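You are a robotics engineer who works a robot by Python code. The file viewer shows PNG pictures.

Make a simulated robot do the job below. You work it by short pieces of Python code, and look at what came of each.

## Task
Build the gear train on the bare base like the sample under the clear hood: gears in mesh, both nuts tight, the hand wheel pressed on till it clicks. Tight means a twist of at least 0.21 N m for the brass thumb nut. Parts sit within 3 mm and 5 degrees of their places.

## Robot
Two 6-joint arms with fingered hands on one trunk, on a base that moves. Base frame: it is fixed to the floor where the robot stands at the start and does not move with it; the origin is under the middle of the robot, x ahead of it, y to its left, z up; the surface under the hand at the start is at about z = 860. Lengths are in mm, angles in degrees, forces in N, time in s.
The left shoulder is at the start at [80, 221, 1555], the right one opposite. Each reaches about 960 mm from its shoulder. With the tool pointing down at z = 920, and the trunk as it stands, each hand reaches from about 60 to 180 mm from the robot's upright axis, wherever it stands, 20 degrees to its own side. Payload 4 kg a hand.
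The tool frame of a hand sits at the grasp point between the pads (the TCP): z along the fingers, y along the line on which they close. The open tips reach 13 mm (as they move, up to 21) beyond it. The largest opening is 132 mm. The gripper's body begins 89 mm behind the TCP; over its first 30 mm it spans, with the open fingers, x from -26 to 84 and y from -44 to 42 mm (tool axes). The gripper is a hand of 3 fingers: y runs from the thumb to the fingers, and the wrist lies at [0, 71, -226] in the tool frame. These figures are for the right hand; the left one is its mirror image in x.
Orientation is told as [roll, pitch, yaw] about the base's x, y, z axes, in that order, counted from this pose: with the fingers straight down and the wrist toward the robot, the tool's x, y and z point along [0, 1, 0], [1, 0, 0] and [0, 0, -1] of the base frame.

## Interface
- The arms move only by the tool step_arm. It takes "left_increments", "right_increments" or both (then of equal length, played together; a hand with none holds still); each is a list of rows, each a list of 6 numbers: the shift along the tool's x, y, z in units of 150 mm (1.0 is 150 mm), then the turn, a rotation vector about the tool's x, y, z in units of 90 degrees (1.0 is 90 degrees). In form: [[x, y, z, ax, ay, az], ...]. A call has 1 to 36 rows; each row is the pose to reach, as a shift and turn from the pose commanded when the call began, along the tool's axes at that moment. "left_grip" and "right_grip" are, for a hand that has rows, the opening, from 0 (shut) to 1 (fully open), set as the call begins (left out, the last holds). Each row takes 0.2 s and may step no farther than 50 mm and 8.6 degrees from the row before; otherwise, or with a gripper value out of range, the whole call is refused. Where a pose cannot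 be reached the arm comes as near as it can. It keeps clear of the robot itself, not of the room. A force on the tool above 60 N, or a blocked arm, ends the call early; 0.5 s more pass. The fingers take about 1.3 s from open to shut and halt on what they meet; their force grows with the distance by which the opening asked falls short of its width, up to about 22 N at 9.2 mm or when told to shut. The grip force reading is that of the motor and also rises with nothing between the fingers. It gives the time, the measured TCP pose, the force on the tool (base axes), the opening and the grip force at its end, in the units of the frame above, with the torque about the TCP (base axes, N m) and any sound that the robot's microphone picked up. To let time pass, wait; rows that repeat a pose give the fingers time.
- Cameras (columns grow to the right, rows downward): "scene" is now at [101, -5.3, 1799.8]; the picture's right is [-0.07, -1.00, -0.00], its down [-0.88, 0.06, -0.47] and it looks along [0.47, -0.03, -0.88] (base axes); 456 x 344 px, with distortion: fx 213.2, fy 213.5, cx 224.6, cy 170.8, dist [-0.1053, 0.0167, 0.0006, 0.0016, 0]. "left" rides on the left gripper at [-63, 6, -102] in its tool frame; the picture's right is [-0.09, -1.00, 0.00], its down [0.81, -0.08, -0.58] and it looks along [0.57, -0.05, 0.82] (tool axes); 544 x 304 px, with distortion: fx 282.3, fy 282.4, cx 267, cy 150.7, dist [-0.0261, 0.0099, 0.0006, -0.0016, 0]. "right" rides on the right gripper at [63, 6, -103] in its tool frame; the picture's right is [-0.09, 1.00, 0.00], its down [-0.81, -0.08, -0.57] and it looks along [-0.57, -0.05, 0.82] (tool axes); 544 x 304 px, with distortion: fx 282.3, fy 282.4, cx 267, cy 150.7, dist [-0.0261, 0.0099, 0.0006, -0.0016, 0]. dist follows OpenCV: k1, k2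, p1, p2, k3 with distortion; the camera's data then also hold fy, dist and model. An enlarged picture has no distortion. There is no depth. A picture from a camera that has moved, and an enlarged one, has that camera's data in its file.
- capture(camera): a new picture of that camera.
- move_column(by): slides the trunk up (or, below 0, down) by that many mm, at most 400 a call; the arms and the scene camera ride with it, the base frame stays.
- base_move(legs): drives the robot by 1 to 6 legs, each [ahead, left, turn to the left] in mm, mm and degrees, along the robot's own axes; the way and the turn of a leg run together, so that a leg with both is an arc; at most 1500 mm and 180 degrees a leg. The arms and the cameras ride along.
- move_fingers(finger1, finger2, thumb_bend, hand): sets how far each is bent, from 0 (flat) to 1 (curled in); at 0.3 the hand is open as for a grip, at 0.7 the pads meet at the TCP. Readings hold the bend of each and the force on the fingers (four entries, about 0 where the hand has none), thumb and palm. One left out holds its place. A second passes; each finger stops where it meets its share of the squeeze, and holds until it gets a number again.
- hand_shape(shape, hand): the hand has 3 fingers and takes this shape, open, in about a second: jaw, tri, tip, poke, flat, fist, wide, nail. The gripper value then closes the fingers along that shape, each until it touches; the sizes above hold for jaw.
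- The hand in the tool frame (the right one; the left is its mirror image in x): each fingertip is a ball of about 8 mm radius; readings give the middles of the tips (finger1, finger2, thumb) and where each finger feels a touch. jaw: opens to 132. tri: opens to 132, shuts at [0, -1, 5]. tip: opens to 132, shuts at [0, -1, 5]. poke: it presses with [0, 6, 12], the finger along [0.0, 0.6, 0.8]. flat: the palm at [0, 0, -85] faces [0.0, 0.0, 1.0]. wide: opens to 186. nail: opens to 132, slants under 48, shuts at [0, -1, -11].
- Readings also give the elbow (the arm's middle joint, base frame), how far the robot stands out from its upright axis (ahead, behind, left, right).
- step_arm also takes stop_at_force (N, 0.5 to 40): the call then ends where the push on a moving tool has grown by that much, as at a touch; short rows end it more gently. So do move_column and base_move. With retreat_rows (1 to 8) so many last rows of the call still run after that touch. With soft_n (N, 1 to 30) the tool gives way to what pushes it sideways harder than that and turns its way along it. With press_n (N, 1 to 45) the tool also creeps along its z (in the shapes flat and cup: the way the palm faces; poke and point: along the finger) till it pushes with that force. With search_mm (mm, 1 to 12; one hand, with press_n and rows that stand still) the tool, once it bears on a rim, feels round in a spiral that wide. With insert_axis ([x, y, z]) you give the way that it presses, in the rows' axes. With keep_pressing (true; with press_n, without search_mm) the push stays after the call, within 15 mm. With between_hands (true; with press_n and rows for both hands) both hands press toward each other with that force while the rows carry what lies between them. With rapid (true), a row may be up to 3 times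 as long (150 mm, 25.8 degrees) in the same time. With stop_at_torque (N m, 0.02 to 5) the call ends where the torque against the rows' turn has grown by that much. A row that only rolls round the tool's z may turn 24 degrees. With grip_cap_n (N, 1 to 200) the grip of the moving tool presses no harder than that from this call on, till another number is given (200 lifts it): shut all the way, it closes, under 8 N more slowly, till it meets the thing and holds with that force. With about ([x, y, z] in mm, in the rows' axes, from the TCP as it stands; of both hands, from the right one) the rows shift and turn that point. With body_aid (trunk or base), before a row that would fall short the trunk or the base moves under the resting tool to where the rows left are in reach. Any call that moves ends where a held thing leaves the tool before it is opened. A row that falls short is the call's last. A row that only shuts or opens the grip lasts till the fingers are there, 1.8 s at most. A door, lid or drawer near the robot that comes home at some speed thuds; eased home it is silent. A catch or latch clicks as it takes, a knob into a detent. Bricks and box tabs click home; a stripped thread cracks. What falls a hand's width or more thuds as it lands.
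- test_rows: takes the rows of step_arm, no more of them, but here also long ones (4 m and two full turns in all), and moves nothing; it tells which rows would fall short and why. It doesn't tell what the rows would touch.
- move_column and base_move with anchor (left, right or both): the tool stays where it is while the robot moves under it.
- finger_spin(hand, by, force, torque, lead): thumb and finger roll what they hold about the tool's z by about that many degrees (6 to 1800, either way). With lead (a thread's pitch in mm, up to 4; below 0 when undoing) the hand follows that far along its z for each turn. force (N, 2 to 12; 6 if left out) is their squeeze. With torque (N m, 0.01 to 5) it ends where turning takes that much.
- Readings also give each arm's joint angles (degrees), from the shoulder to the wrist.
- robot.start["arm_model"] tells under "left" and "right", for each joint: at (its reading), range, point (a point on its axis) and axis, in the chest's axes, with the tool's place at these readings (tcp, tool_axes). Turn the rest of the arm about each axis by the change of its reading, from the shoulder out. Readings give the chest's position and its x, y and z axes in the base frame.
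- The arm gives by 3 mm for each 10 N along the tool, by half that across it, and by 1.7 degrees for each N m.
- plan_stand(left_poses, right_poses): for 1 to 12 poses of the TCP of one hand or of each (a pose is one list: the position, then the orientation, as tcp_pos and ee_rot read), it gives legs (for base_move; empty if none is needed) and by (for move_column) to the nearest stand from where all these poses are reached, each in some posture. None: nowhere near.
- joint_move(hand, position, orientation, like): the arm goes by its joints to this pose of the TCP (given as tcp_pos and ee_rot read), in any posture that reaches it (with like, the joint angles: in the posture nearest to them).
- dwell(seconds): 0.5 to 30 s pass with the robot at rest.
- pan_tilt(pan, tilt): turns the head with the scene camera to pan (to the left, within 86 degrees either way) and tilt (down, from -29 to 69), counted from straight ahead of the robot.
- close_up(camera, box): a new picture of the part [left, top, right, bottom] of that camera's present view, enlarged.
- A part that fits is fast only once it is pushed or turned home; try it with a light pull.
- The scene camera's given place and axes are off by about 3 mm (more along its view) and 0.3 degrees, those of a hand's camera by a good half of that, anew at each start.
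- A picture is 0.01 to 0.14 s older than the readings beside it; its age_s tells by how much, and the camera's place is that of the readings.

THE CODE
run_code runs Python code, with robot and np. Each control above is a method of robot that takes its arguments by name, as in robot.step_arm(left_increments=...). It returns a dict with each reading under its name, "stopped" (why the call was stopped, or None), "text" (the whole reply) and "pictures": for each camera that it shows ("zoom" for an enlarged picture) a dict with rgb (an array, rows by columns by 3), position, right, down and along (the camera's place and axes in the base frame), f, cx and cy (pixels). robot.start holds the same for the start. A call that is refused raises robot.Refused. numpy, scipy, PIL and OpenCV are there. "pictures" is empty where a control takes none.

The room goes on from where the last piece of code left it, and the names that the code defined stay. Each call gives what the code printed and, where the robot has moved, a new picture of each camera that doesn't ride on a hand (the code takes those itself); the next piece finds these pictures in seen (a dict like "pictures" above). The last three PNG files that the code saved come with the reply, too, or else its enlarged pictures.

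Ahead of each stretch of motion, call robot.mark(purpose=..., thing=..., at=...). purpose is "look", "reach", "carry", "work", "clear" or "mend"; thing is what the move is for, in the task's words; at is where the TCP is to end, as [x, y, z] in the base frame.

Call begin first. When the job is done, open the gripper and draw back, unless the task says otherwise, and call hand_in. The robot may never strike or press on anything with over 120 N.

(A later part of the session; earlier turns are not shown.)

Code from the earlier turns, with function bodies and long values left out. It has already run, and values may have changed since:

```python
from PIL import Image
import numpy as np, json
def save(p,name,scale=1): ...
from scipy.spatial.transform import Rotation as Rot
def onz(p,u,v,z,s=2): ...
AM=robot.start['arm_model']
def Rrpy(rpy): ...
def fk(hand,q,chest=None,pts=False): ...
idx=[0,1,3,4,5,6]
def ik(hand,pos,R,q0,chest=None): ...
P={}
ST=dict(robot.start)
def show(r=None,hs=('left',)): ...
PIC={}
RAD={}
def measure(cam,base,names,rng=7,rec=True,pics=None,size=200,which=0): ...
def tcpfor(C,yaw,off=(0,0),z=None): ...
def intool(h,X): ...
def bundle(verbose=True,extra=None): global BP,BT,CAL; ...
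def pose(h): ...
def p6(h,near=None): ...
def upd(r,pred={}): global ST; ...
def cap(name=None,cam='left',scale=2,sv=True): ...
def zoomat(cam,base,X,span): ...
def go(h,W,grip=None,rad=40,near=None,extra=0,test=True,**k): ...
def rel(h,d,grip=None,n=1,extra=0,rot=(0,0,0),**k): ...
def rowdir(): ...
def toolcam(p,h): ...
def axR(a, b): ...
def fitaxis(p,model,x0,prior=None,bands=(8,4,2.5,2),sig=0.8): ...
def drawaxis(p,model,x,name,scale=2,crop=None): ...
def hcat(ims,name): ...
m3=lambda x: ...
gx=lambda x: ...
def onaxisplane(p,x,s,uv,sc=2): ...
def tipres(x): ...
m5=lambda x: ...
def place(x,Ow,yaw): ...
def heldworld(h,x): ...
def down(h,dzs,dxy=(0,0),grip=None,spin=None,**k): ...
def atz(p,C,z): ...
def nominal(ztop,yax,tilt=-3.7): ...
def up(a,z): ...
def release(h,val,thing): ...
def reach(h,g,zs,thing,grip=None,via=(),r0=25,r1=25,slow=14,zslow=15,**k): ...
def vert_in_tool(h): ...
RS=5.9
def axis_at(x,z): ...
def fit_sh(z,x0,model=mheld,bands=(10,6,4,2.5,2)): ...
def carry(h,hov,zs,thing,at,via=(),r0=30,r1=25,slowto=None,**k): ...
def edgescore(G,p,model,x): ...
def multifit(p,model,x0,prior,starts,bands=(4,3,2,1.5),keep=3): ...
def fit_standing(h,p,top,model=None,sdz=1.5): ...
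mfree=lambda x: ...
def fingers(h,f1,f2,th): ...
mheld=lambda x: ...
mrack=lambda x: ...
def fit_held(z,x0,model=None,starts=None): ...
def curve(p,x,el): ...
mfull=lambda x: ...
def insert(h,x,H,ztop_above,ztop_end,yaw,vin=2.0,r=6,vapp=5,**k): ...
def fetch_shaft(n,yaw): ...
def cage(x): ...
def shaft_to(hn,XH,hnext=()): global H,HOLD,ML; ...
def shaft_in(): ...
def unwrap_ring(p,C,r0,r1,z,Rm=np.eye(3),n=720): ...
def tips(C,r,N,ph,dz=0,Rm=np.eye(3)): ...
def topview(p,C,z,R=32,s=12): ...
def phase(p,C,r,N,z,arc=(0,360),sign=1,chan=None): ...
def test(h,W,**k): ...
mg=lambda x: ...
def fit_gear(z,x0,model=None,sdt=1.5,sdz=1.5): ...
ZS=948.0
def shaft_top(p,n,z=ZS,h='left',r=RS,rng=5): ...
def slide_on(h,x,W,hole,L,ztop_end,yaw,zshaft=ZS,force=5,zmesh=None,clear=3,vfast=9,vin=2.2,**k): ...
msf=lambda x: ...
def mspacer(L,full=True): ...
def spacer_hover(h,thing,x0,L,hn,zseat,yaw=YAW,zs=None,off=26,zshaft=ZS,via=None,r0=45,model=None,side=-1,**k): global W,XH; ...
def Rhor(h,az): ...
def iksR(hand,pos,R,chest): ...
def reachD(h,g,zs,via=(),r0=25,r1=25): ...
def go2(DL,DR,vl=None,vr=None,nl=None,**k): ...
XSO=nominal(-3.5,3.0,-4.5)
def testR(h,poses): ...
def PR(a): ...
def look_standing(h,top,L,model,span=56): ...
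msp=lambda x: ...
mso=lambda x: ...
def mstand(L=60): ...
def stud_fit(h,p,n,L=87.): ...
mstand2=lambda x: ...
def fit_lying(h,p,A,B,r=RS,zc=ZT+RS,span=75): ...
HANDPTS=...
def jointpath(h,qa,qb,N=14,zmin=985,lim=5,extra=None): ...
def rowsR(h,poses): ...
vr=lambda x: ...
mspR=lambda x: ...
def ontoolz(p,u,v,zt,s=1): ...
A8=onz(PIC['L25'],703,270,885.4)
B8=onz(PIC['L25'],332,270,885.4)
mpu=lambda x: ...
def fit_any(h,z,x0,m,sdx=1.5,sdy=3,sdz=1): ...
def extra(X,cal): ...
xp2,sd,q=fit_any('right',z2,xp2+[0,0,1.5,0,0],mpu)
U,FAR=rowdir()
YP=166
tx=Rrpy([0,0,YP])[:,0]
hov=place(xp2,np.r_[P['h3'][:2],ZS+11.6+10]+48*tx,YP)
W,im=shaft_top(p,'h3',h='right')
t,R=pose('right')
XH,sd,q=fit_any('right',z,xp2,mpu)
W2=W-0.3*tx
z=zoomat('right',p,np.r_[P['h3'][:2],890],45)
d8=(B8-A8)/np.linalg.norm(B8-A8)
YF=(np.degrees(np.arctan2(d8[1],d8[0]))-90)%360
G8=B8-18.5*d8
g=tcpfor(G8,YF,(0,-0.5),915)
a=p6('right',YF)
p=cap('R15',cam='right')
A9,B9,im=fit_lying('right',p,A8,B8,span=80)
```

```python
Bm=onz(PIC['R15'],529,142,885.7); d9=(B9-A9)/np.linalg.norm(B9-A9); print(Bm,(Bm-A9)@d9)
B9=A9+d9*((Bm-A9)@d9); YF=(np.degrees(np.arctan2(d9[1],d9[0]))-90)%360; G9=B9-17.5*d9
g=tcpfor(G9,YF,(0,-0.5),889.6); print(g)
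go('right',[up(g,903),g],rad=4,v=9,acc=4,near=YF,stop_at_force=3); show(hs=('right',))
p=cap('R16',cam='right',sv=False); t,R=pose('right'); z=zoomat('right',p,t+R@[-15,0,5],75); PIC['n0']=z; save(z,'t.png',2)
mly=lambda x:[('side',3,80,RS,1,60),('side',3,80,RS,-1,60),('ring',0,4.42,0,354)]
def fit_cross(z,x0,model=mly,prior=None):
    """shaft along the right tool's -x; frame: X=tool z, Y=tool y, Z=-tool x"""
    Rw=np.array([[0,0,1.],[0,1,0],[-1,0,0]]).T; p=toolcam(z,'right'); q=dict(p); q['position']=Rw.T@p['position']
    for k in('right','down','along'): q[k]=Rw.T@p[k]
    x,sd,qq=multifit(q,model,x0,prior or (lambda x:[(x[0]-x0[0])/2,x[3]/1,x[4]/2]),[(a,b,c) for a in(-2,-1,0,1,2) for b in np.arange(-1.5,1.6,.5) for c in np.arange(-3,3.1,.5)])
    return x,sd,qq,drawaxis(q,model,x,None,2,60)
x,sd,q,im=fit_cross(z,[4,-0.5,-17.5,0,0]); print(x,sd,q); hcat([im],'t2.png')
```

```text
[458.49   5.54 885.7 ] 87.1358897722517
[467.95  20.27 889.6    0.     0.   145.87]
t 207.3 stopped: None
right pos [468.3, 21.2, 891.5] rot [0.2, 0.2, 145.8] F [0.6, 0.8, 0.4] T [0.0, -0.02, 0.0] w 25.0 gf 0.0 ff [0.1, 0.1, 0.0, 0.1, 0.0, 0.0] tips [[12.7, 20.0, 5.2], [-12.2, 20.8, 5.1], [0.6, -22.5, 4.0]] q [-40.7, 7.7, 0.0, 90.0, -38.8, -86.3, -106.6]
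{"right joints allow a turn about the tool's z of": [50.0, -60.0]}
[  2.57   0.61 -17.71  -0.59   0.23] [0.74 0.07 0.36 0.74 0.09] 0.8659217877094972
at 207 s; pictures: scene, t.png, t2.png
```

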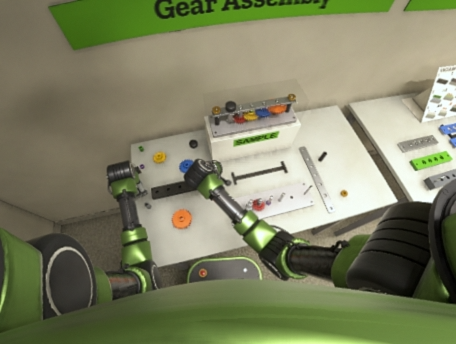

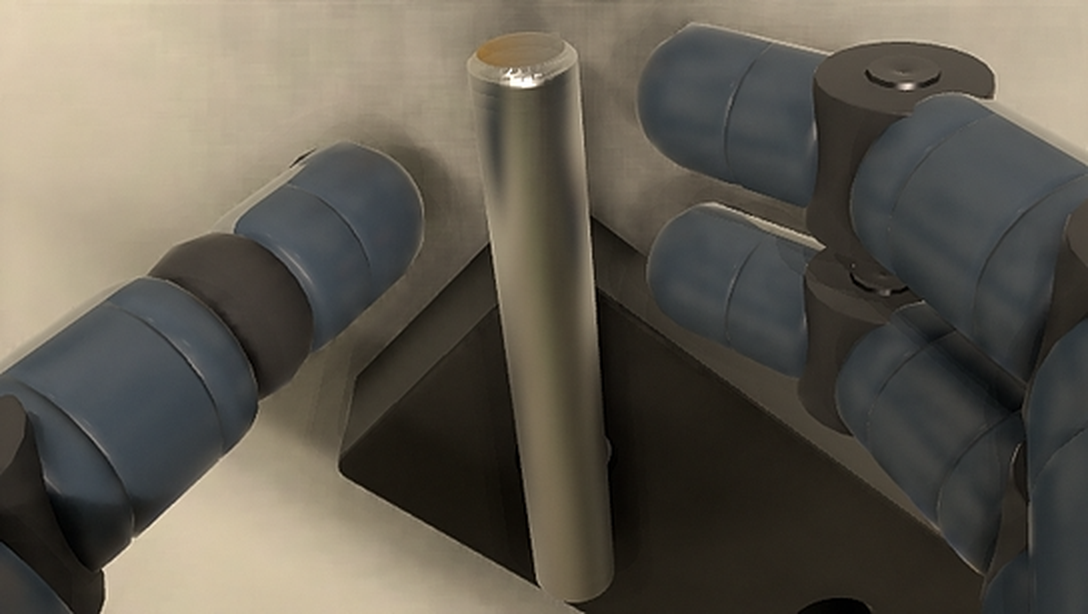

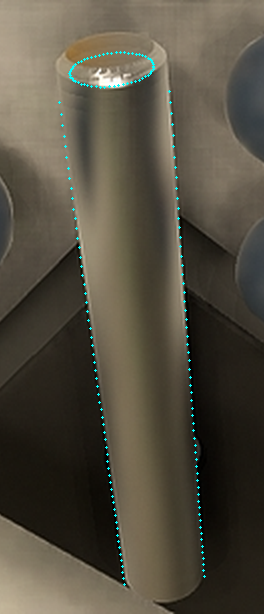

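```python
rel('right',[0,1.2,0],grip=0.0,extra=7,grip_cap_n=14); show(hs=('right',))
T_=[upd(robot.dwell(seconds=0.5))['right_touch'] for i in range(1)]; show(hs=('right',))
p=cap('R17',cam='right',sv=False); t,R=pose('right'); z=zoomat('right',p,t+R@[-15,0,5],75); PIC['n0']=z; save(z,'t.png',2)
```

```text
t 208.9 stopped: None
right pos [467.8, 20.7, 890.8] rot [0.1, 0.2, 145.8] F [-0.4, -0.4, 0.6] T [-0.01, 0.02, -0.03] w 7.7 gf 13.8 ff [6.6, 7.0, 0.0, 0.1, 13.6, 0.0] tips [[11.9, 13.4, 5.2], [-11.7, 12.7, 5.7], [-0.5, -10.0, 4.0]] q [-40.8, 7.7, 0.0, 90.1, -38.8, -86.4, -106.4]
{'left_mean force': [-0.17, -0.14, 0.07], 'right_mean force': [-0.06, 0.08, 0.1], 'right_touch': [[12.1, 7.4, 3.8], [-10.9, 7.1, 5.3], [0.0, -4.2, 4.0]], "right joints allow a turn about the tool's z of": [50.0, -60.0]}
t 209.4 stopped: None
right pos [467.8, 20.6, 890.8] rot [0.1, 0.2, 145.8] F [-0.2, -0.1, 0.2] T [0.02, -0.01, 0.03] w 7.7 gf 13.6 ff [6.6, 7.1, 0.0, 0.0, 13.8, 0.1] tips [[11.9, 13.4, 5.2], [-11.7, 12.7, 5.7], [-0.5, -10.0, 4.0]] q [-40.8, 7.7, 0.0, 90.1, -38.8, -86.4, -106.4]
{'left_mean force': [0.23, 0.14, 0.26], 'right_mean force': [0.18, 0.04, -0.18], 'right_touch': [[12.3, 7.4, 4.1], [-11.1, 6.9, 5.8], [-0.2, -4.6, 4.4]]}
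at 209 s; pictures: scene, t.png
```

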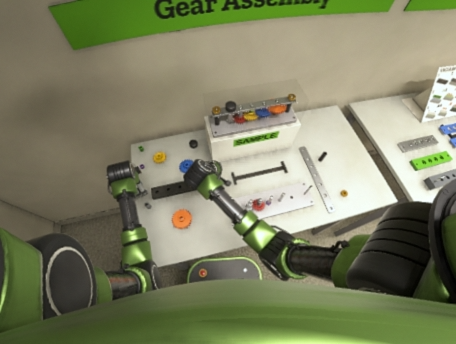

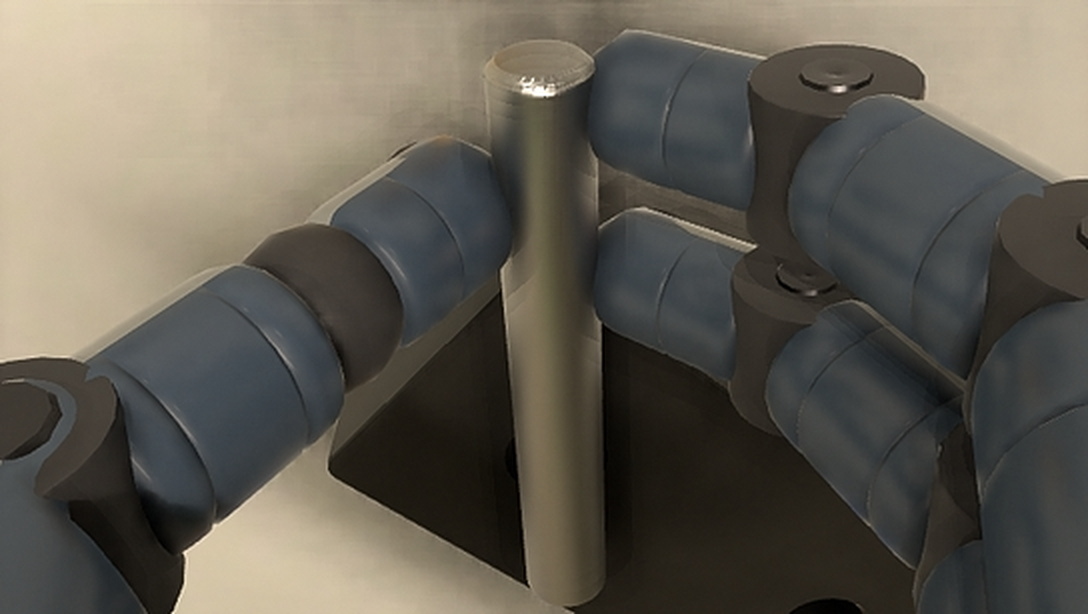

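```python
robot.mark(purpose='carry',thing='plain shaft',at=[float(P['h5'][0]),float(P['h5'][1]),930])
down('right',[-2.5,-6,-10]); show(hs=('right',))
p=cap('R17',cam='right',sv=False); t,R=pose('right'); z=zoomat('right',p,t+R@[-15,0,5],75); PIC['n1']=z
hcat([Image.fromarray(PIC[k]['rgb']) for k in('n0','n1')],'t.png')
ch=np.array(ST['chest position']); HANDPTS=np.vstack([HANDPTS[[0,3,4,5,6,7,8,9,10,11]],[[-66,1,10],[18,1,10]]])
AZ=4; Rh=Rhor('right',AZ); pos5=np.r_[P['h5'][:2],1035]-Rh@[0,1.2,4.6]
qa,_=ik('right',np.r_[t[:2],985],R,ST['right_joint angles'],ch); qb,e=ik('right',pos5,Rh,[56,-22,0,86,87,-95,-26],ch); print(qa,qb,e)
QS=jointpath('right',qa,qb,zmin=972); PS=[fk('right',q,ch) for q in QS]
for q,(p_,R_) in list(zip(QS,PS))[::12]: print(np.round(q[idx]),np.round(p_),'z',R_[:,2],'end',np.round(p_+R_@[-66,1,4]),'low',round((p_+HANDPTS@R_.T)[:,2].min()))
print(testR('right',PS[::6]+[PS[-1],(pos5-[0,0,60],Rh),(pos5-[0,0,108],Rh)]))
```

```text
t 210.5 stopped: None
right pos [467.6, 20.3, 900.8] rot [0.1, 0.2, 145.8] F [-0.2, 0.0, -0.5] T [-0.02, 0.05, 0.01] w 7.8 gf 13.9 ff [6.8, 7.2, 0.0, 0.1, 13.8, 0.1] tips [[11.9, 13.4, 5.2], [-11.7, 12.7, 5.7], [0.1, -11.6, 3.8]] q [-40.8, 7.6, 0.0, 91.7, -38.7, -87.7, -107.5]
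{'right_touch': [[12.1, 7.9, 3.5], [-10.8, 7.2, 5.1], [-0.6, -3.7, 4.5]], "right joints allow a turn about the tool's z of": [40.0, -60.0]}
[ -40.41   10.21    0.    102.45  -39.02  -97.94 -116.18] [  61.19  -27.03    0.    108.26   87.63 -105.01   -9.07] 6.678184837556944e-13
[ -40.   10.  102.  -39.  -98. -116.] [467.  21. 985.] z [ 0. -0. -1.] end [503.  76. 981.] low 972
[ -30.    7.  108.  -26. -101. -106.] [471.  -7. 987.] z [-0.04  0.26 -0.97] end [520.  36. 993.] low 975
[ -19.    4.  112.  -13. -104.  -96.] [471. -38. 992.] z [-0.02  0.49 -0.87] end [ 530.  -10. 1002.] low 980
[  -8.    0.  115.    0. -106.  -86.] [467. -69. 998.] z [ 0.07  0.66 -0.75] end [ 532.  -61. 1007.] low 987
[   2.   -4.  116.   13. -107.  -75.] [ 462. -101. 1006.] z [ 0.21  0.77 -0.6 ] end [ 527. -113. 1007.] low 977
[  13.   -8.  117.   26. -108.  -64.] [ 455. -134. 1014.] z [ 0.38  0.81 -0.44] end [ 514. -162. 1004.] low 972
[  24.  -12.  117.   39. -109.  -53.] [ 447. -168. 1022.] z [ 0.57  0.77 -0.3 ] end [ 494. -207.  998.] low 974
[  34.  -16.  116.   51. -108.  -41.] [ 437. -202. 1029.] z [ 0.74  0.65 -0.18] end [ 470. -244.  989.] low 982
[  44.  -20.  114.   64. -108.  -30.] [ 425. -238. 1034.] z [ 0.88  0.47 -0.09] end [ 443. -273.  980.] low 980
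[  53.  -24.  111.   76. -106.  -19.] [ 410. -273. 1036.] z [ 0.96  0.26 -0.03] end [ 418. -293.  973.] low 973
right hand would fall short: row 19, 20, 21, 22, 23 (row 19: the arm would meet the robot's body; short by 15.0 mm and 9.0 degrees; another posture of the arm reaches the last pose; with body_aid the robot looks for a place from which the rows are in reach)
at 210 s; pictures: scene, t.png
```

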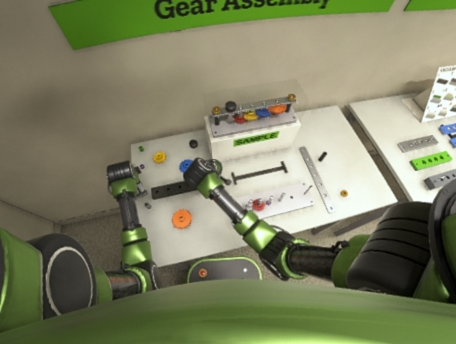

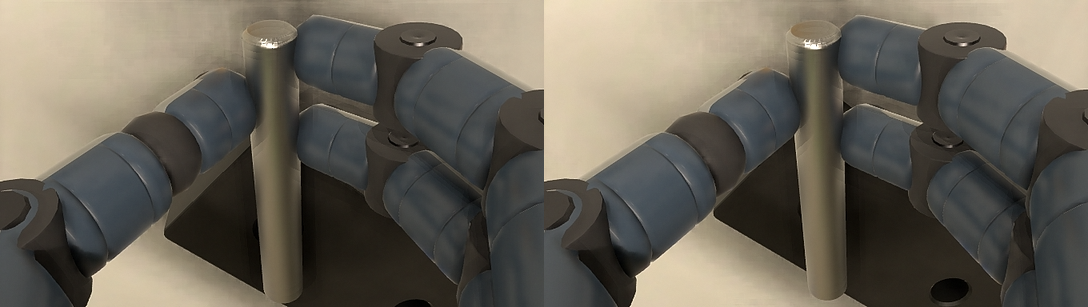

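```python
HP0=HANDPTS.copy(); HANDPTS=HP0[:-2]
for AZ,ze in((7,1012),(9,1012),(7,1000)):
    Rh=Rhor('right',AZ); pos5=np.r_[P['h5'][:2],ze]-Rh@[0,1.2,4.6]
    qb,e=ik('right',pos5,Rh,[56,-22,0,86,87,-95,-26],ch)
    QS=jointpath('right',qa,qb,zmin=970,lim=4); PS=[fk('right',q,ch) for q in QS]
    tx_=testR('right',PS[::6]+[PS[-1],(pos5*[1,1,0]+[0,0,966],Rh),(pos5*[1,1,0]+[0,0,927],Rh)]); print(AZ,ze,np.round(qb),tx_)
    if 'every' in tx_: break
for q,(p_,R_) in list(zip(QS,PS))[::10]: print(np.round(q[idx]),np.round(p_),'end',np.round(p_+R_@[-66,1,4]),'low',np.round((p_+HANDPTS@R_.T)[np.argmin((p_+HANDPTS@R_.T)[:,2])]))
```

```text
7 1012 [  62.  -24.    0.  103.   86. -108.  -12.] every row is in reach
[ -40.   10.  102.  -39.  -98. -116.] [467.  21. 985.] end [503.  76. 981.] low [467.  21. 972.]
[ -31.    8.  107.  -28. -101. -108.] [472.  -3. 988.] end [519.  43. 992.] low [471.   0. 975.]
[ -22.    6.  110.  -16. -104. -100.] [474. -27. 993.] end [ 530.    5. 1001.] low [473. -22. 981.]
[ -13.    4.  113.   -6. -107.  -91.] [474. -53. 999.] end [ 537.  -36. 1007.] low [474. -46. 988.]
[  -5.    1.  114.    5. -108.  -82.] [ 471.  -80. 1004.] end [ 537.  -78. 1009.] low [ 471. -161.  986.]
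[   4.   -2.  115.   15. -110.  -73.] [ 467. -108. 1009.] end [ 532. -121. 1007.] low [ 447. -182.  978.]
[  13.   -5.  115.   26. -111.  -64.] [ 462. -135. 1013.] end [ 521. -162. 1001.] low [ 422. -196.  972.]
[  22.   -8.  114.   36. -111.  -55.] [ 455. -164. 1015.] end [ 505. -200.  992.] low [ 399. -205.  970.]
[  30.  -12.  113.   46. -111.  -46.] [ 447. -192. 1017.] end [ 485. -233.  981.] low [ 379. -210.  971.]
[  38.  -15.  111.   56. -111.  -37.] [ 437. -221. 1017.] end [ 462. -259.  970.] low [ 364. -214.  977.]
[  46.  -18.  108.   66. -110.  -28.] [ 424. -250. 1016.] end [ 439. -280.  959.] low [ 353. -219.  986.]
[  55.  -21.  105.   77. -109.  -20.] [ 409. -279. 1014.] end [ 415. -295.  951.] low [ 278. -326.  992.]
at 210 s; pictures: scene
```

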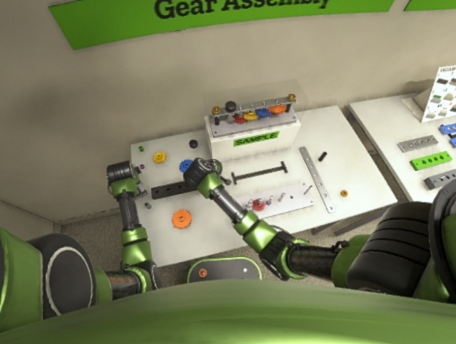

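```python
import inspect
print(pos5, Rh, len(PS))
show(['right','left']) if False else None
```

```text
[ 392.14 -305.11 1012.  ] [[ 0.    0.12  0.99]
 [ 0.   -0.99  0.12]
 [ 1.    0.    0.  ]] 120
at 210 s; pictures: none, as the robot has not moved
```

```python
for i in list(range(0,120,10))+[119]:
    print(i,PS[i][0].round(0),PS[i][1][:,2].round(2),PS[i][1][:,0].round(2))
print(pose('right'))
```

```text
0 [467.  21. 985.] [ 0. -0. -1.] [-0.56 -0.83  0.  ]
10 [472.  -3. 988.] [-0.05  0.22 -0.97] [-0.73 -0.67 -0.12]
20 [474. -27. 993.] [-0.04  0.42 -0.91] [-0.87 -0.46 -0.17]
30 [474. -53. 999.] [ 0.01  0.59 -0.81] [-0.96 -0.22 -0.17]
40 [ 471.  -80. 1004.] [ 0.09  0.71 -0.7 ] [-0.99  0.03 -0.11]
50 [ 467. -108. 1009.] [ 0.21  0.79 -0.58] [-0.96  0.26  0.01]
60 [ 462. -135. 1013.] [ 0.35  0.82 -0.46] [-0.87  0.46  0.16]
70 [ 455. -164. 1015.] [ 0.5   0.8  -0.35] [-0.72  0.6   0.34]
80 [ 447. -192. 1017.] [ 0.64  0.73 -0.24] [-0.53  0.65  0.54]
90 [ 437. -221. 1017.] [ 0.77  0.61 -0.16] [-0.34  0.61  0.72]
100 [ 424. -250. 1016.] [ 0.88  0.47 -0.09] [-0.16  0.47  0.87]
110 [ 409. -279. 1014.] [ 0.96  0.29 -0.04] [-0.04  0.24  0.97]
119 [ 392. -305. 1012.] [0.99 0.12 0.  ] [0. 0. 1.]
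(array([467.1 ,  20.9 , 900.42]), array([[-0.56, -0.83,  0.  ],
       [-0.83,  0.56, -0.  ],
       [ 0.  , -0.  , -1.  ]]))
at 210 s; pictures: none, as the robot has not moved
```

```python
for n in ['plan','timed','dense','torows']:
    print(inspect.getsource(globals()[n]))
p=cap('last',cam='right',sv=False); s=cap('sc',cam='scene',sv=False)
save(p,'a.png',2); save(s,'b.png',2)
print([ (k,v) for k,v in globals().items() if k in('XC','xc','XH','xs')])
```

```text
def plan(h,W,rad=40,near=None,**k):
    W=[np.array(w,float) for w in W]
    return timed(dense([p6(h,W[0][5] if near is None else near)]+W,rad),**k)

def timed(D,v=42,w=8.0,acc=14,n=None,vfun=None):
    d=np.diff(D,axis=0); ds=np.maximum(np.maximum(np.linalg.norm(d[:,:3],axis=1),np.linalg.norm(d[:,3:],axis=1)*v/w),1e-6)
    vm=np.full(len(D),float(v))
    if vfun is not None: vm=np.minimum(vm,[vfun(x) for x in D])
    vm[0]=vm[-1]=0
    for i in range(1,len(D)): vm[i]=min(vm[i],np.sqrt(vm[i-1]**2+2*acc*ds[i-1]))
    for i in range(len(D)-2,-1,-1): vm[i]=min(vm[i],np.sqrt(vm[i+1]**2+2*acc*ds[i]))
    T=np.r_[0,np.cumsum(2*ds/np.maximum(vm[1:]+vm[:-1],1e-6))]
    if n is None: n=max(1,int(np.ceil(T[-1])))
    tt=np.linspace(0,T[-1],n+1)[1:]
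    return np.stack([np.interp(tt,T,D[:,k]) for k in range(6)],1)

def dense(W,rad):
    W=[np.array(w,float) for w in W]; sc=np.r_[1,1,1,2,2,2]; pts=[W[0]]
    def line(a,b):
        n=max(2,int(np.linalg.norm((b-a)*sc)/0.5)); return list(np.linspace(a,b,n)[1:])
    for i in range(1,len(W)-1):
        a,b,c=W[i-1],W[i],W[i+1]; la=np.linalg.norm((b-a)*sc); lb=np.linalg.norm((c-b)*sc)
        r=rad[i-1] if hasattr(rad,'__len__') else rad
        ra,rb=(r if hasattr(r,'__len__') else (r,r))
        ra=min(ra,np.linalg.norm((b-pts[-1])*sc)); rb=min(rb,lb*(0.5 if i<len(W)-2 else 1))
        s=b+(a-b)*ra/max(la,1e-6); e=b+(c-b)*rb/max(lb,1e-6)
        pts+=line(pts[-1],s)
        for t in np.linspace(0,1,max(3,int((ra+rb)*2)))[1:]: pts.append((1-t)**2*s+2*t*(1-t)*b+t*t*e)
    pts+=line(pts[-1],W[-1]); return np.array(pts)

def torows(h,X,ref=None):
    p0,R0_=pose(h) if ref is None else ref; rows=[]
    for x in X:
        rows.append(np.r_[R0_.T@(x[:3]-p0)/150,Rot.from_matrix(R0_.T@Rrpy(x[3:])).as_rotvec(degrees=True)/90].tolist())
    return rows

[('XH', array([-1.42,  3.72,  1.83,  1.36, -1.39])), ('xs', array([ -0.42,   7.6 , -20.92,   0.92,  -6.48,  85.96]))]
at 210 s; pictures: a.png, b.png
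```

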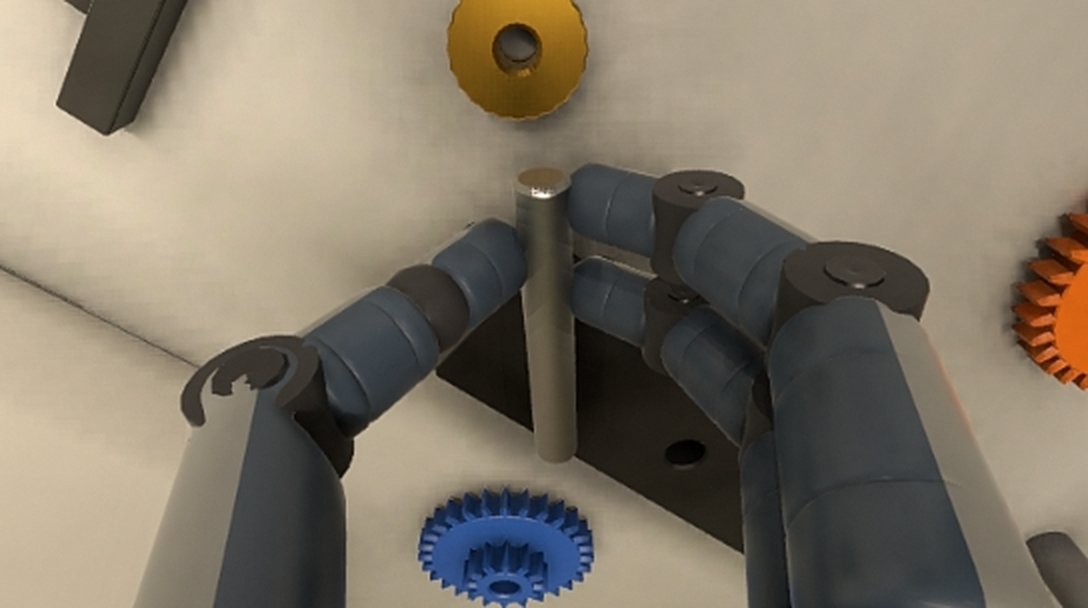

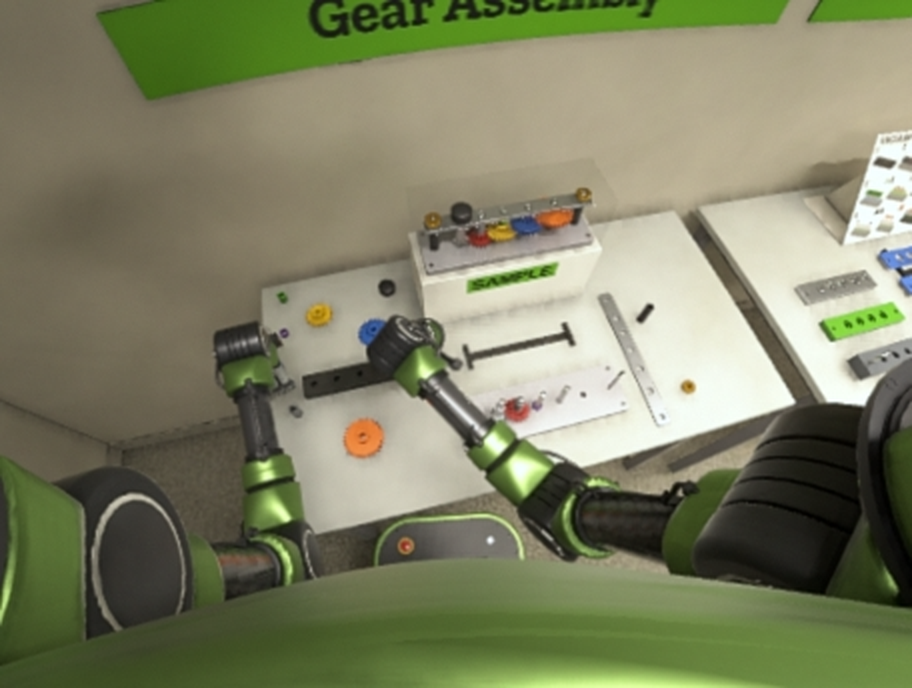

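```python
def timedR(poses,v=42,w=8.0,acc=14,vfun=None):
    Pp=np.array([p for p,R in poses]); Rr=Rot.from_matrix(np.array([R for p,R in poses]))
    da=np.degrees((Rr[:-1].inv()*Rr[1:]).magnitude()); ds=np.maximum(np.maximum(np.linalg.norm(np.diff(Pp,axis=0),axis=1),da*v/w),1e-6)
    vm=np.full(len(Pp),float(v))
    if vfun is not None: vm=np.minimum(vm,[vfun(x) for x in Pp])
    vm[0]=vm[-1]=0
    for i in range(1,len(Pp)): vm[i]=min(vm[i],np.sqrt(vm[i-1]**2+2*acc*ds[i-1]))
    for i in range(len(Pp)-2,-1,-1): vm[i]=min(vm[i],np.sqrt(vm[i+1]**2+2*acc*ds[i]))
    T=np.r_[0,np.cumsum(2*ds/np.maximum(vm[1:]+vm[:-1],1e-6))]; n=int(np.ceil(T[-1])); tt=np.linspace(0,T[-1],n+1)[1:]
    from scipy.spatial.transform import Slerp
    Rs=Slerp(T,Rr)(np.clip(tt,0,T[-1])).as_matrix()
    return [(np.array([np.interp(t,T,Pp[:,k]) for k in range(3)]),R) for t,R in zip(tt,Rs)]
def sm(t): t=np.clip(t,0,1); return t*t*(3-2*t)
def blendpath(PS,a,b):
    """shift the path so that it begins at pose a and ends at pose b"""
    n=len(PS); d0=a[0]-PS[0][0]; d1=b[0]-PS[-1][0]; r0=Rot.from_matrix(a[1]@PS[0][1].T).as_rotvec(); r1=Rot.from_matrix(b[1]@PS[-1][1].T).as_rotvec()
    return [(p+d0*(1-t)+d1*t,Rot.from_rotvec(r0*(1-t)+r1*t).as_matrix()@R) for (p,R),t in zip(PS,np.linspace(0,1,n))]
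p0,R0=pose('right')
B=blendpath(PS,(np.r_[p0[:2],985],R0),(pos5,Rh))
n=len(B)
# lift: first 55 mm straight, the last 30 merge into the swing; the descent merges into its end
path=[(np.r_[p0[:2],z],R0) for z in np.arange(p0[2],955,1.0)]
for i,(p,R) in enumerate(B):
    q=p.copy(); q[2]-=30*(1-np.sqrt(min(1,i/12.)))**2 if i<12 else 0
    j=n-1-i; q[2]-=16*(1-np.sqrt(min(1,j/8.)))**2 if j<8 else 0
    path.append((q,R))
path+=[(np.r_[pos5[:2],z],Rh) for z in np.linspace(995,966,30)]
X=timedR(path,v=40,w=7.8,acc=10,vfun=lambda p:14 if (p[2]<912) else 40)
print(len(X))
for p,R in X: print(p.round(0), 'lowend',(p+R@[-66,1.2,4.6]).round(0),(p+R@[17,1.2,4.6]).round(0))
```

```text
35
[467.  21. 905.] lowend [503.  76. 900.] [457.   8. 901.]
[467.  21. 919.] lowend [503.  76. 914.] [457.   8. 914.]
[467.  21. 942.] lowend [503.  76. 937.] [457.   8. 937.]
[468.  18. 972.] lowend [506.  72. 969.] [457.   5. 967.]
[470.   8. 983.] lowend [512.  59. 983.] [458.  -3. 978.]
[471.  -2. 988.] lowend [519.  44. 991.] [458. -12. 982.]
[473. -12. 990.] lowend [524.  29. 996.] [458. -20. 983.]
[473. -23. 992.] lowend [529.  12. 999.] [458. -29. 986.]
[474. -34. 995.] lowend [ 533.   -5. 1003.] [458. -38. 988.]
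[474. -46. 997.] lowend [ 535.  -23. 1006.] [457. -47. 991.]
[ 473.  -57. 1000.] lowend [ 537.  -41. 1007.] [457. -57. 994.]
[ 472.  -69. 1002.] lowend [ 538.  -60. 1009.] [456. -66. 997.]
[ 471.  -81. 1005.] lowend [ 537.  -79. 1009.] [ 455.  -76. 1000.]
[ 470.  -93. 1007.] lowend [ 536.  -98. 1008.] [ 454.  -86. 1004.]
[ 468. -105. 1009.] lowend [ 533. -117. 1007.] [ 452.  -97. 1007.]
[ 466. -117. 1010.] lowend [ 529. -135. 1005.] [ 451. -107. 1010.]
[ 463. -129. 1012.] lowend [ 524. -153. 1003.] [ 450. -118. 1013.]
[ 461. -141. 1013.] lowend [ 519. -170. 1000.] [ 449. -129. 1016.]
[ 458. -153. 1015.] lowend [ 512. -186.  996.] [ 447. -140. 1018.]
[ 455. -165. 1015.] lowend [ 505. -201.  992.] [ 446. -151. 1021.]
[ 452. -177. 1016.] lowend [ 497. -215.  987.] [ 444. -162. 1023.]
[ 448. -188. 1017.] lowend [ 489. -228.  983.] [ 442. -174. 1025.]
[ 444. -200. 1017.] lowend [ 480. -240.  978.] [ 440. -186. 1027.]
[ 440. -212. 1017.] lowend [ 471. -251.  974.] [ 437. -198. 1028.]
[ 436. -223. 1017.] lowend [ 461. -261.  969.] [ 435. -211. 1030.]
[ 431. -235. 1017.] lowend [ 452. -270.  965.] [ 431. -224. 1031.]
[ 426. -246. 1016.] lowend [ 442. -277.  960.] [ 427. -237. 1031.]
[ 420. -258. 1016.] lowend [ 433. -284.  957.] [ 423. -250. 1031.]
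[ 414. -269. 1015.] lowend [ 424. -290.  953.] [ 418. -263. 1031.]
[ 408. -281. 1014.] lowend [ 415. -296.  950.] [ 412. -277. 1031.]
[ 401. -292. 1012.] lowend [ 406. -300.  947.] [ 406. -290. 1029.]
[ 395. -301. 1006.] lowend [ 399. -304.  940.] [ 399. -301. 1023.]
[ 392. -305.  985.] lowend [ 397. -306.  919.] [ 397. -306. 1002.]
[ 392. -305.  971.] lowend [ 397. -306.  905.] [ 397. -306.  988.]
[ 392. -305.  966.] lowend [ 397. -306.  900.] [ 397. -306.  983.]
at 210 s; pictures: none, as the robot has not moved
```

```python
hp=np.array([[x,y,z] for x in(-28,0,28) for y in(-46,0,46) for z in(-138,-90,-45)]+[[x,y,z] for x in(-20,20) for y in(-22,22) for z in(-10,13)]+[[x,y,z] for x in(60,84) for y in(-25,35) for z in(-120,-89)])
obs={'sL':965,'h1':964,'h2':948,'h3':948,'h4':948,'sR':965}
for k,zt in obs.items():
    d=min(np.min(np.hypot(np.hypot(*((p+hp@R.T)[:,:2]-P[k][:2]).T),np.maximum(0,(p+hp@R.T)[:,2]-zt))) for p,R in X); print(k,round(d))
t=testR('right',X); print(t)
assert 'every row' in t
robot.mark(purpose='carry',thing='plain shaft',at=[392.,-305.,930.])
r=robot.step_arm(right_increments=rowsR('right',X)); upd(r,{'right':X[-1] if not r['stopped'] else None}); show(hs=('right',))
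p=cap('last',cam='right',sv=False); save(p,'a.png',2)
```

```text
sL 59
h1 78
h2 62
h3 47
h4 26
sR 39
every row is in reach
t 218.0 stopped: None
right pos [391.9, -305.4, 965.5] rot [90.1, 0.2, -83.0] F [0.8, 0.3, -0.6] T [0.02, -0.02, 0.03] w 7.8 gf 13.7 ff [6.0, 7.3, 0.0, 0.0, 13.1, 0.0] tips [[12.3, 12.6, 4.1], [-11.7, 11.5, 5.1], [0.1, -11.6, 3.8]] q [62.2, -21.8, 0.0, 92.6, 83.6, -108.1, -20.2]
{'right_touch': [[11.9, 7.4, 3.3], [-10.7, 5.6, 5.0], [0.1, -4.5, 3.8]], "right joints allow a turn about the tool's z of": [80.0, -40.0]}
at 218 s; pictures: scene, a.png
```

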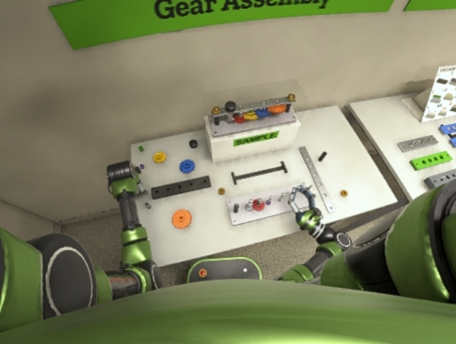

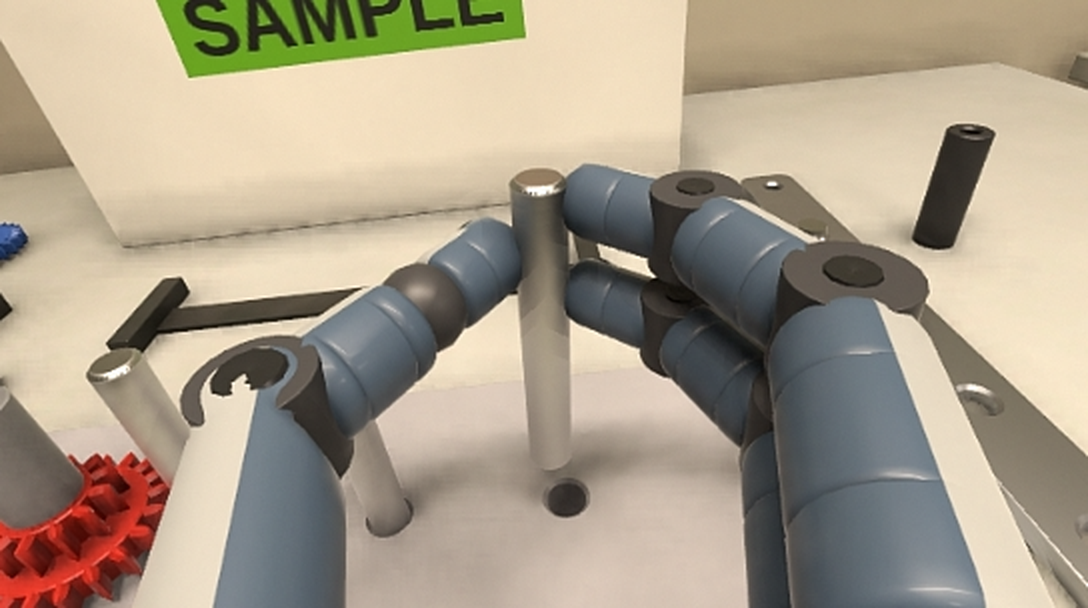

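```python
print(RAD['h5'])
M,T=measure('right',p,['h5'],size=400)
C=M['h5'][1]; print(C,intool('right',C),P['h5'])
t,R=pose('right'); z=zoomat('right',p,t+R@[-20,0,4.6],100); PIC['zc']=z
save(z,'a.png',1); hcat(T,'t.png')
```

```text
[7.2]
[ 397.69 -306.18  877.71] [-87.43   1.37   5.01] [ 396.85 -305.74  877.71]
at 218 s; pictures: a.png, t.png
```

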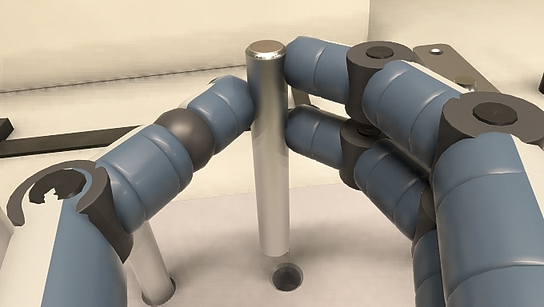

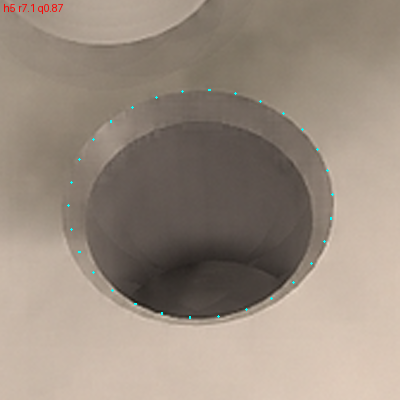

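```python
z=zoomat('right',p,t+R@[-22,0,4.6],70); 
mly2=lambda x:[('side',3,80,RS,1,60),('side',3,80,RS,-1,60),('ring',0,4.42,0,354)]
for x0 in([4.6,0.5,-17.5,0,0],[4.0,0,-18,0,-2]):
    x,sd,q,im=fit_cross(z,x0,mly2,prior=lambda x:[(x[0]-4.3)/1.5,x[3]/3,x[4]/4]); print(x,sd,q,'end',axis_at(x,x[2]+84))
im.save('a.png'); print(z['rgb'].shape)
z2=zoomat('right',p,t+R@[-72,0,4.6],40); save(z2,'b.png',2)
```

```text
[  4.89   1.28 -15.58  -0.16  -2.36] [0.71 0.06 0.36 0.86 0.08] 0.9050279329608939 end [ 4.65 -2.19]
[  5.47   1.47 -15.25  -0.26  -2.59] [0.69 0.06 0.35 0.84 0.08] 0.9106145251396648 end [ 5.1  -2.33]
(307, 544, 3)
at 218 s; pictures: a.png, b.png
```

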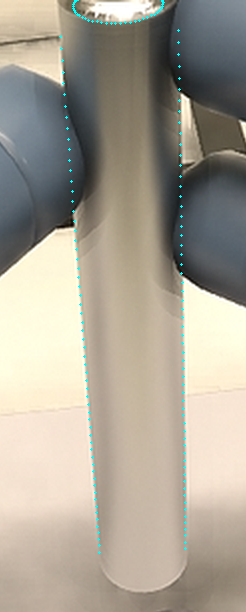

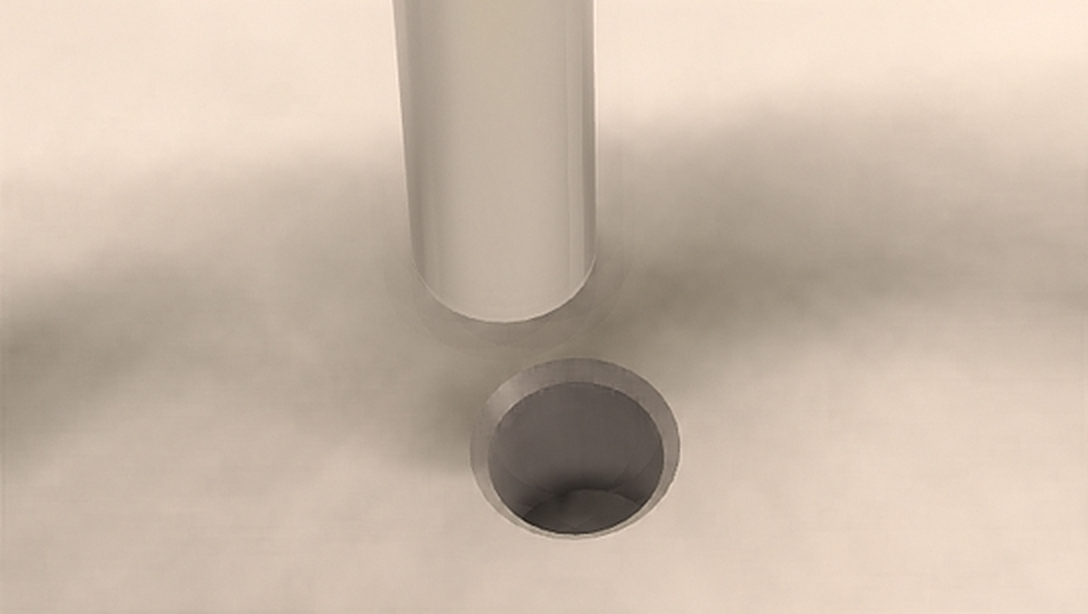

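```python
z=zoomat('right',p,t+R@[-17,0,4.6],78)
mly3=lambda x:[('side',3,80,RS,1,60),('side',3,80,RS,-1,60),('ring',0,4.42,0,354),('ring',x[5]-0.5,RS,105,255)]
for x0 in([4.6,1.3,-15.5,0,-2.4,84],[4.0,1.3,-16,2,-2.4,84],[4.0,1.3,-16,-2,-2.4,84]):
    x,sd,q,im=fit_cross(z,x0,mly3,prior=lambda x:[(x[0]-4.3)/1.0,x[3]/3,x[4]/4,(x[5]-84)/0.7]); print(x,sd,q,'end',axis_at(x,x[2]+84))
im.save('a.png')
```

```text
[  4.71   1.64 -17.97  -0.17  -2.64  84.16] [0.57 0.07 0.24 0.41 0.08 0.58] 0.9019607843137255 end [ 4.45 -2.23]
[  4.63   1.49 -15.75   0.97  -2.62  83.93] [0.65 0.07 0.32 0.48 0.08 0.63] 0.8676470588235294 end [ 6.05 -2.35]
[  4.71   1.64 -17.97  -0.18  -2.64  84.16] [0.57 0.07 0.24 0.41 0.08 0.58] 0.9019607843137255 end [ 4.45 -2.23]
at 218 s; pictures: a.png
```

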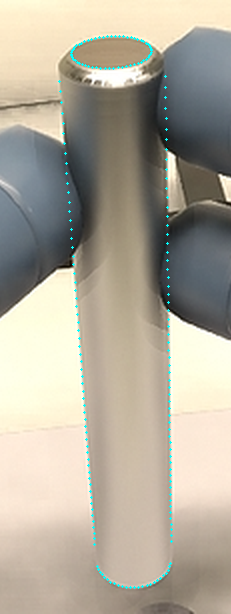

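```python
top=np.array([17.97,1.64,4.71]); d=np.array([-1,np.tan(np.radians(-2.64)),np.tan(np.radians(-0.17))]); d/=np.linalg.norm(d); end=top+84.2*d
t,R=pose('right'); dw=R@d; ax=np.cross(dw,[0,0,-1.]); Rn=Rot.from_rotvec(ax/np.linalg.norm(ax)*np.arcsin(np.linalg.norm(ax))).as_matrix()@R
e0=t+R@end; H=np.array([397.5,-306.1]); print(e0,np.degrees(np.linalg.norm(ax)))
from scipy.spatial.transform import Slerp
sl=Slerp([0,1],Rot.from_matrix([R,Rn]))
path=[]
for z_ in np.linspace(e0[2],862.5,150):
    s=sm((e0[2]-z_)/(e0[2]-884)); Ri=sl(s).as_matrix(); e=np.r_[e0[:2]*(1-s)+H*s,z_]; path.append((e-Ri@end,Ri))
zt=lambda p:p[2]+(Rn@end)[2]
X=timedR(path,v=5,w=1.5,acc=3,vfun=lambda p:2.0 if zt(p)<882 else 5)
print(len(X),testR('right',X))
r=robot.step_arm(right_increments=rowsR('right',X),stop_at_force=4); upd(r,{'right':X[-1] if not r['stopped'] else None}); show(hs=('right',))
p=cap('last',cam='right',sv=False); save(p,'a.png',2)
```

```text
[ 396.69 -302.72  899.01] 2.7820073741912115
15 every row is in reach
t 221.8 stopped: stopped in row 15 (right hand): the force on the tool changed by as much as was asked; the commanded pose now lies on the row's line, as far along as the tool got
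right pos [392.6, -306.5, 931.5] rot [90.1, -2.6, -83.0] F [-0.9, -0.1, 0.2] T [0.03, -0.01, -0.03] w 7.0 gf 13.6 ff [6.1, 7.2, 0.0, 0.0, 13.7, 0.0] tips [[12.3, 12.6, 4.1], [-11.7, 11.5, 5.1], [0.1, -11.6, 3.8]] q [62.3, -19.6, 0.0, 85.3, 80.4, -106.8, -27.9]
{'right_touch': [[12.0, 7.6, 4.2], [-11.6, 6.0, 4.0], [-0.3, -4.6, 4.1]], "right joints allow a turn about the tool's z of": [110.0, -50.0], 'stopped in row 15 (right hand)': "the force on the tool changed by as much as was asked; the commanded pose now lies on the row's line, as far along as the tool got"}
at 222 s; pictures: scene, a.png
```

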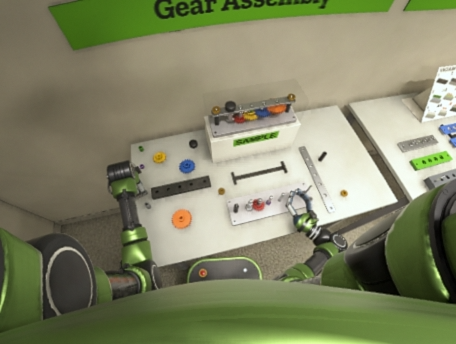

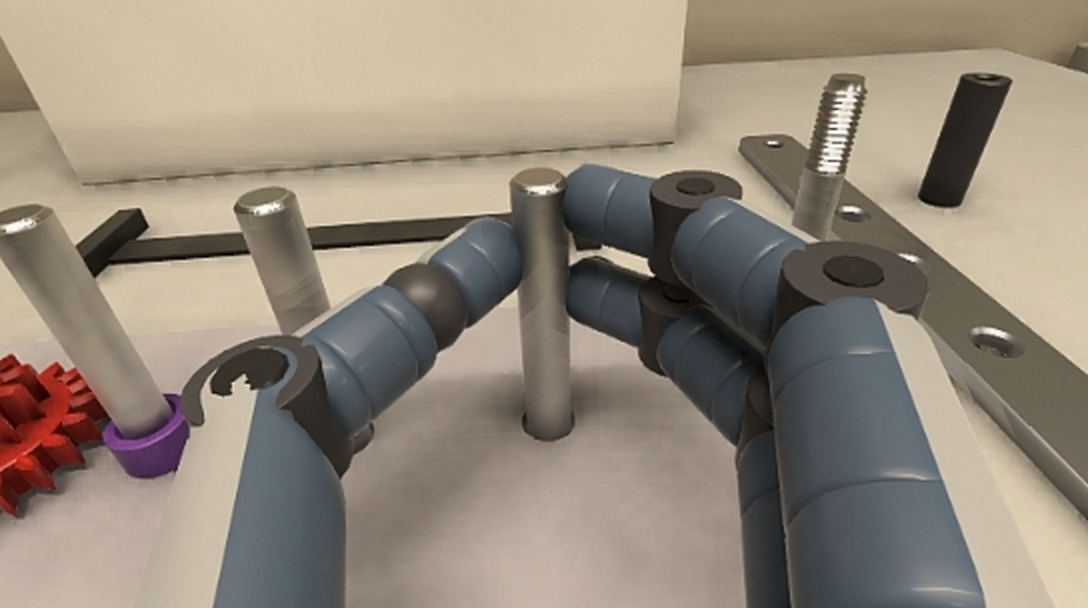

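```python
ch=ST['chest position']
t,R=pose('right')
qa,e=ik('right',np.r_[t[:2],1005],R,ST['right_joint angles'],ch); print(qa,e)
for yaw in(60,80,100,120):
    g=place(XSO,P['so1'],yaw); print(yaw,g,iksR('right',np.r_[g[:2],985],Rrpy(g[3:]),ch),iksR('right',np.r_[P['sR'][:2],1035],Rrpy(g[3:]),ch))
print(np.array(AM['right']['range']))
```

```text
[  61.23  -23.82    0.    101.71   84.43 -107.44  -15.22] 5.087911093291668e-13
60 [ 577.77 -493.69  917.02    0.     -4.5    60.  ] [[23, 32, 70, -36, -104, -92], [23, 32, 70, 144, 104, 88]] []
80 [ 578.86 -494.09  917.02    0.     -4.5    80.  ] [[23, 29, 75, -34, -94, -109], [23, 29, 75, 146, 94, 71]] [[15, 2, 123, -40, -115, -116], [15, 2, 123, 140, 115, 64]]
100 [ 580.02 -494.09  917.02    0.     -4.5   100.  ] [[24, 27, 79, -29, -85, -127], [24, 27, 79, 151, 85, 53]] [[16, -1, 126, -33, -105, -131], [16, -1, 126, 147, 105, 49]]
120 [ 581.12 -493.69  917.02    0.     -4.5   120.  ] [[26, 25, 82, -20, -78, -146], [26, 25, 82, 160, 78, 34]] [[18, -3, 128, -23, -97, -147], [18, -3, 128, 157, 97, 33]]
[[-107.  107.]
 [ -66.  124.]
 [   0.    0.]
 [   2.  147.]
 [-164.  164.]
 [-115.  115.]
 [-172.  172.]]
at 222 s; pictures: none, as the robot has not moved
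```

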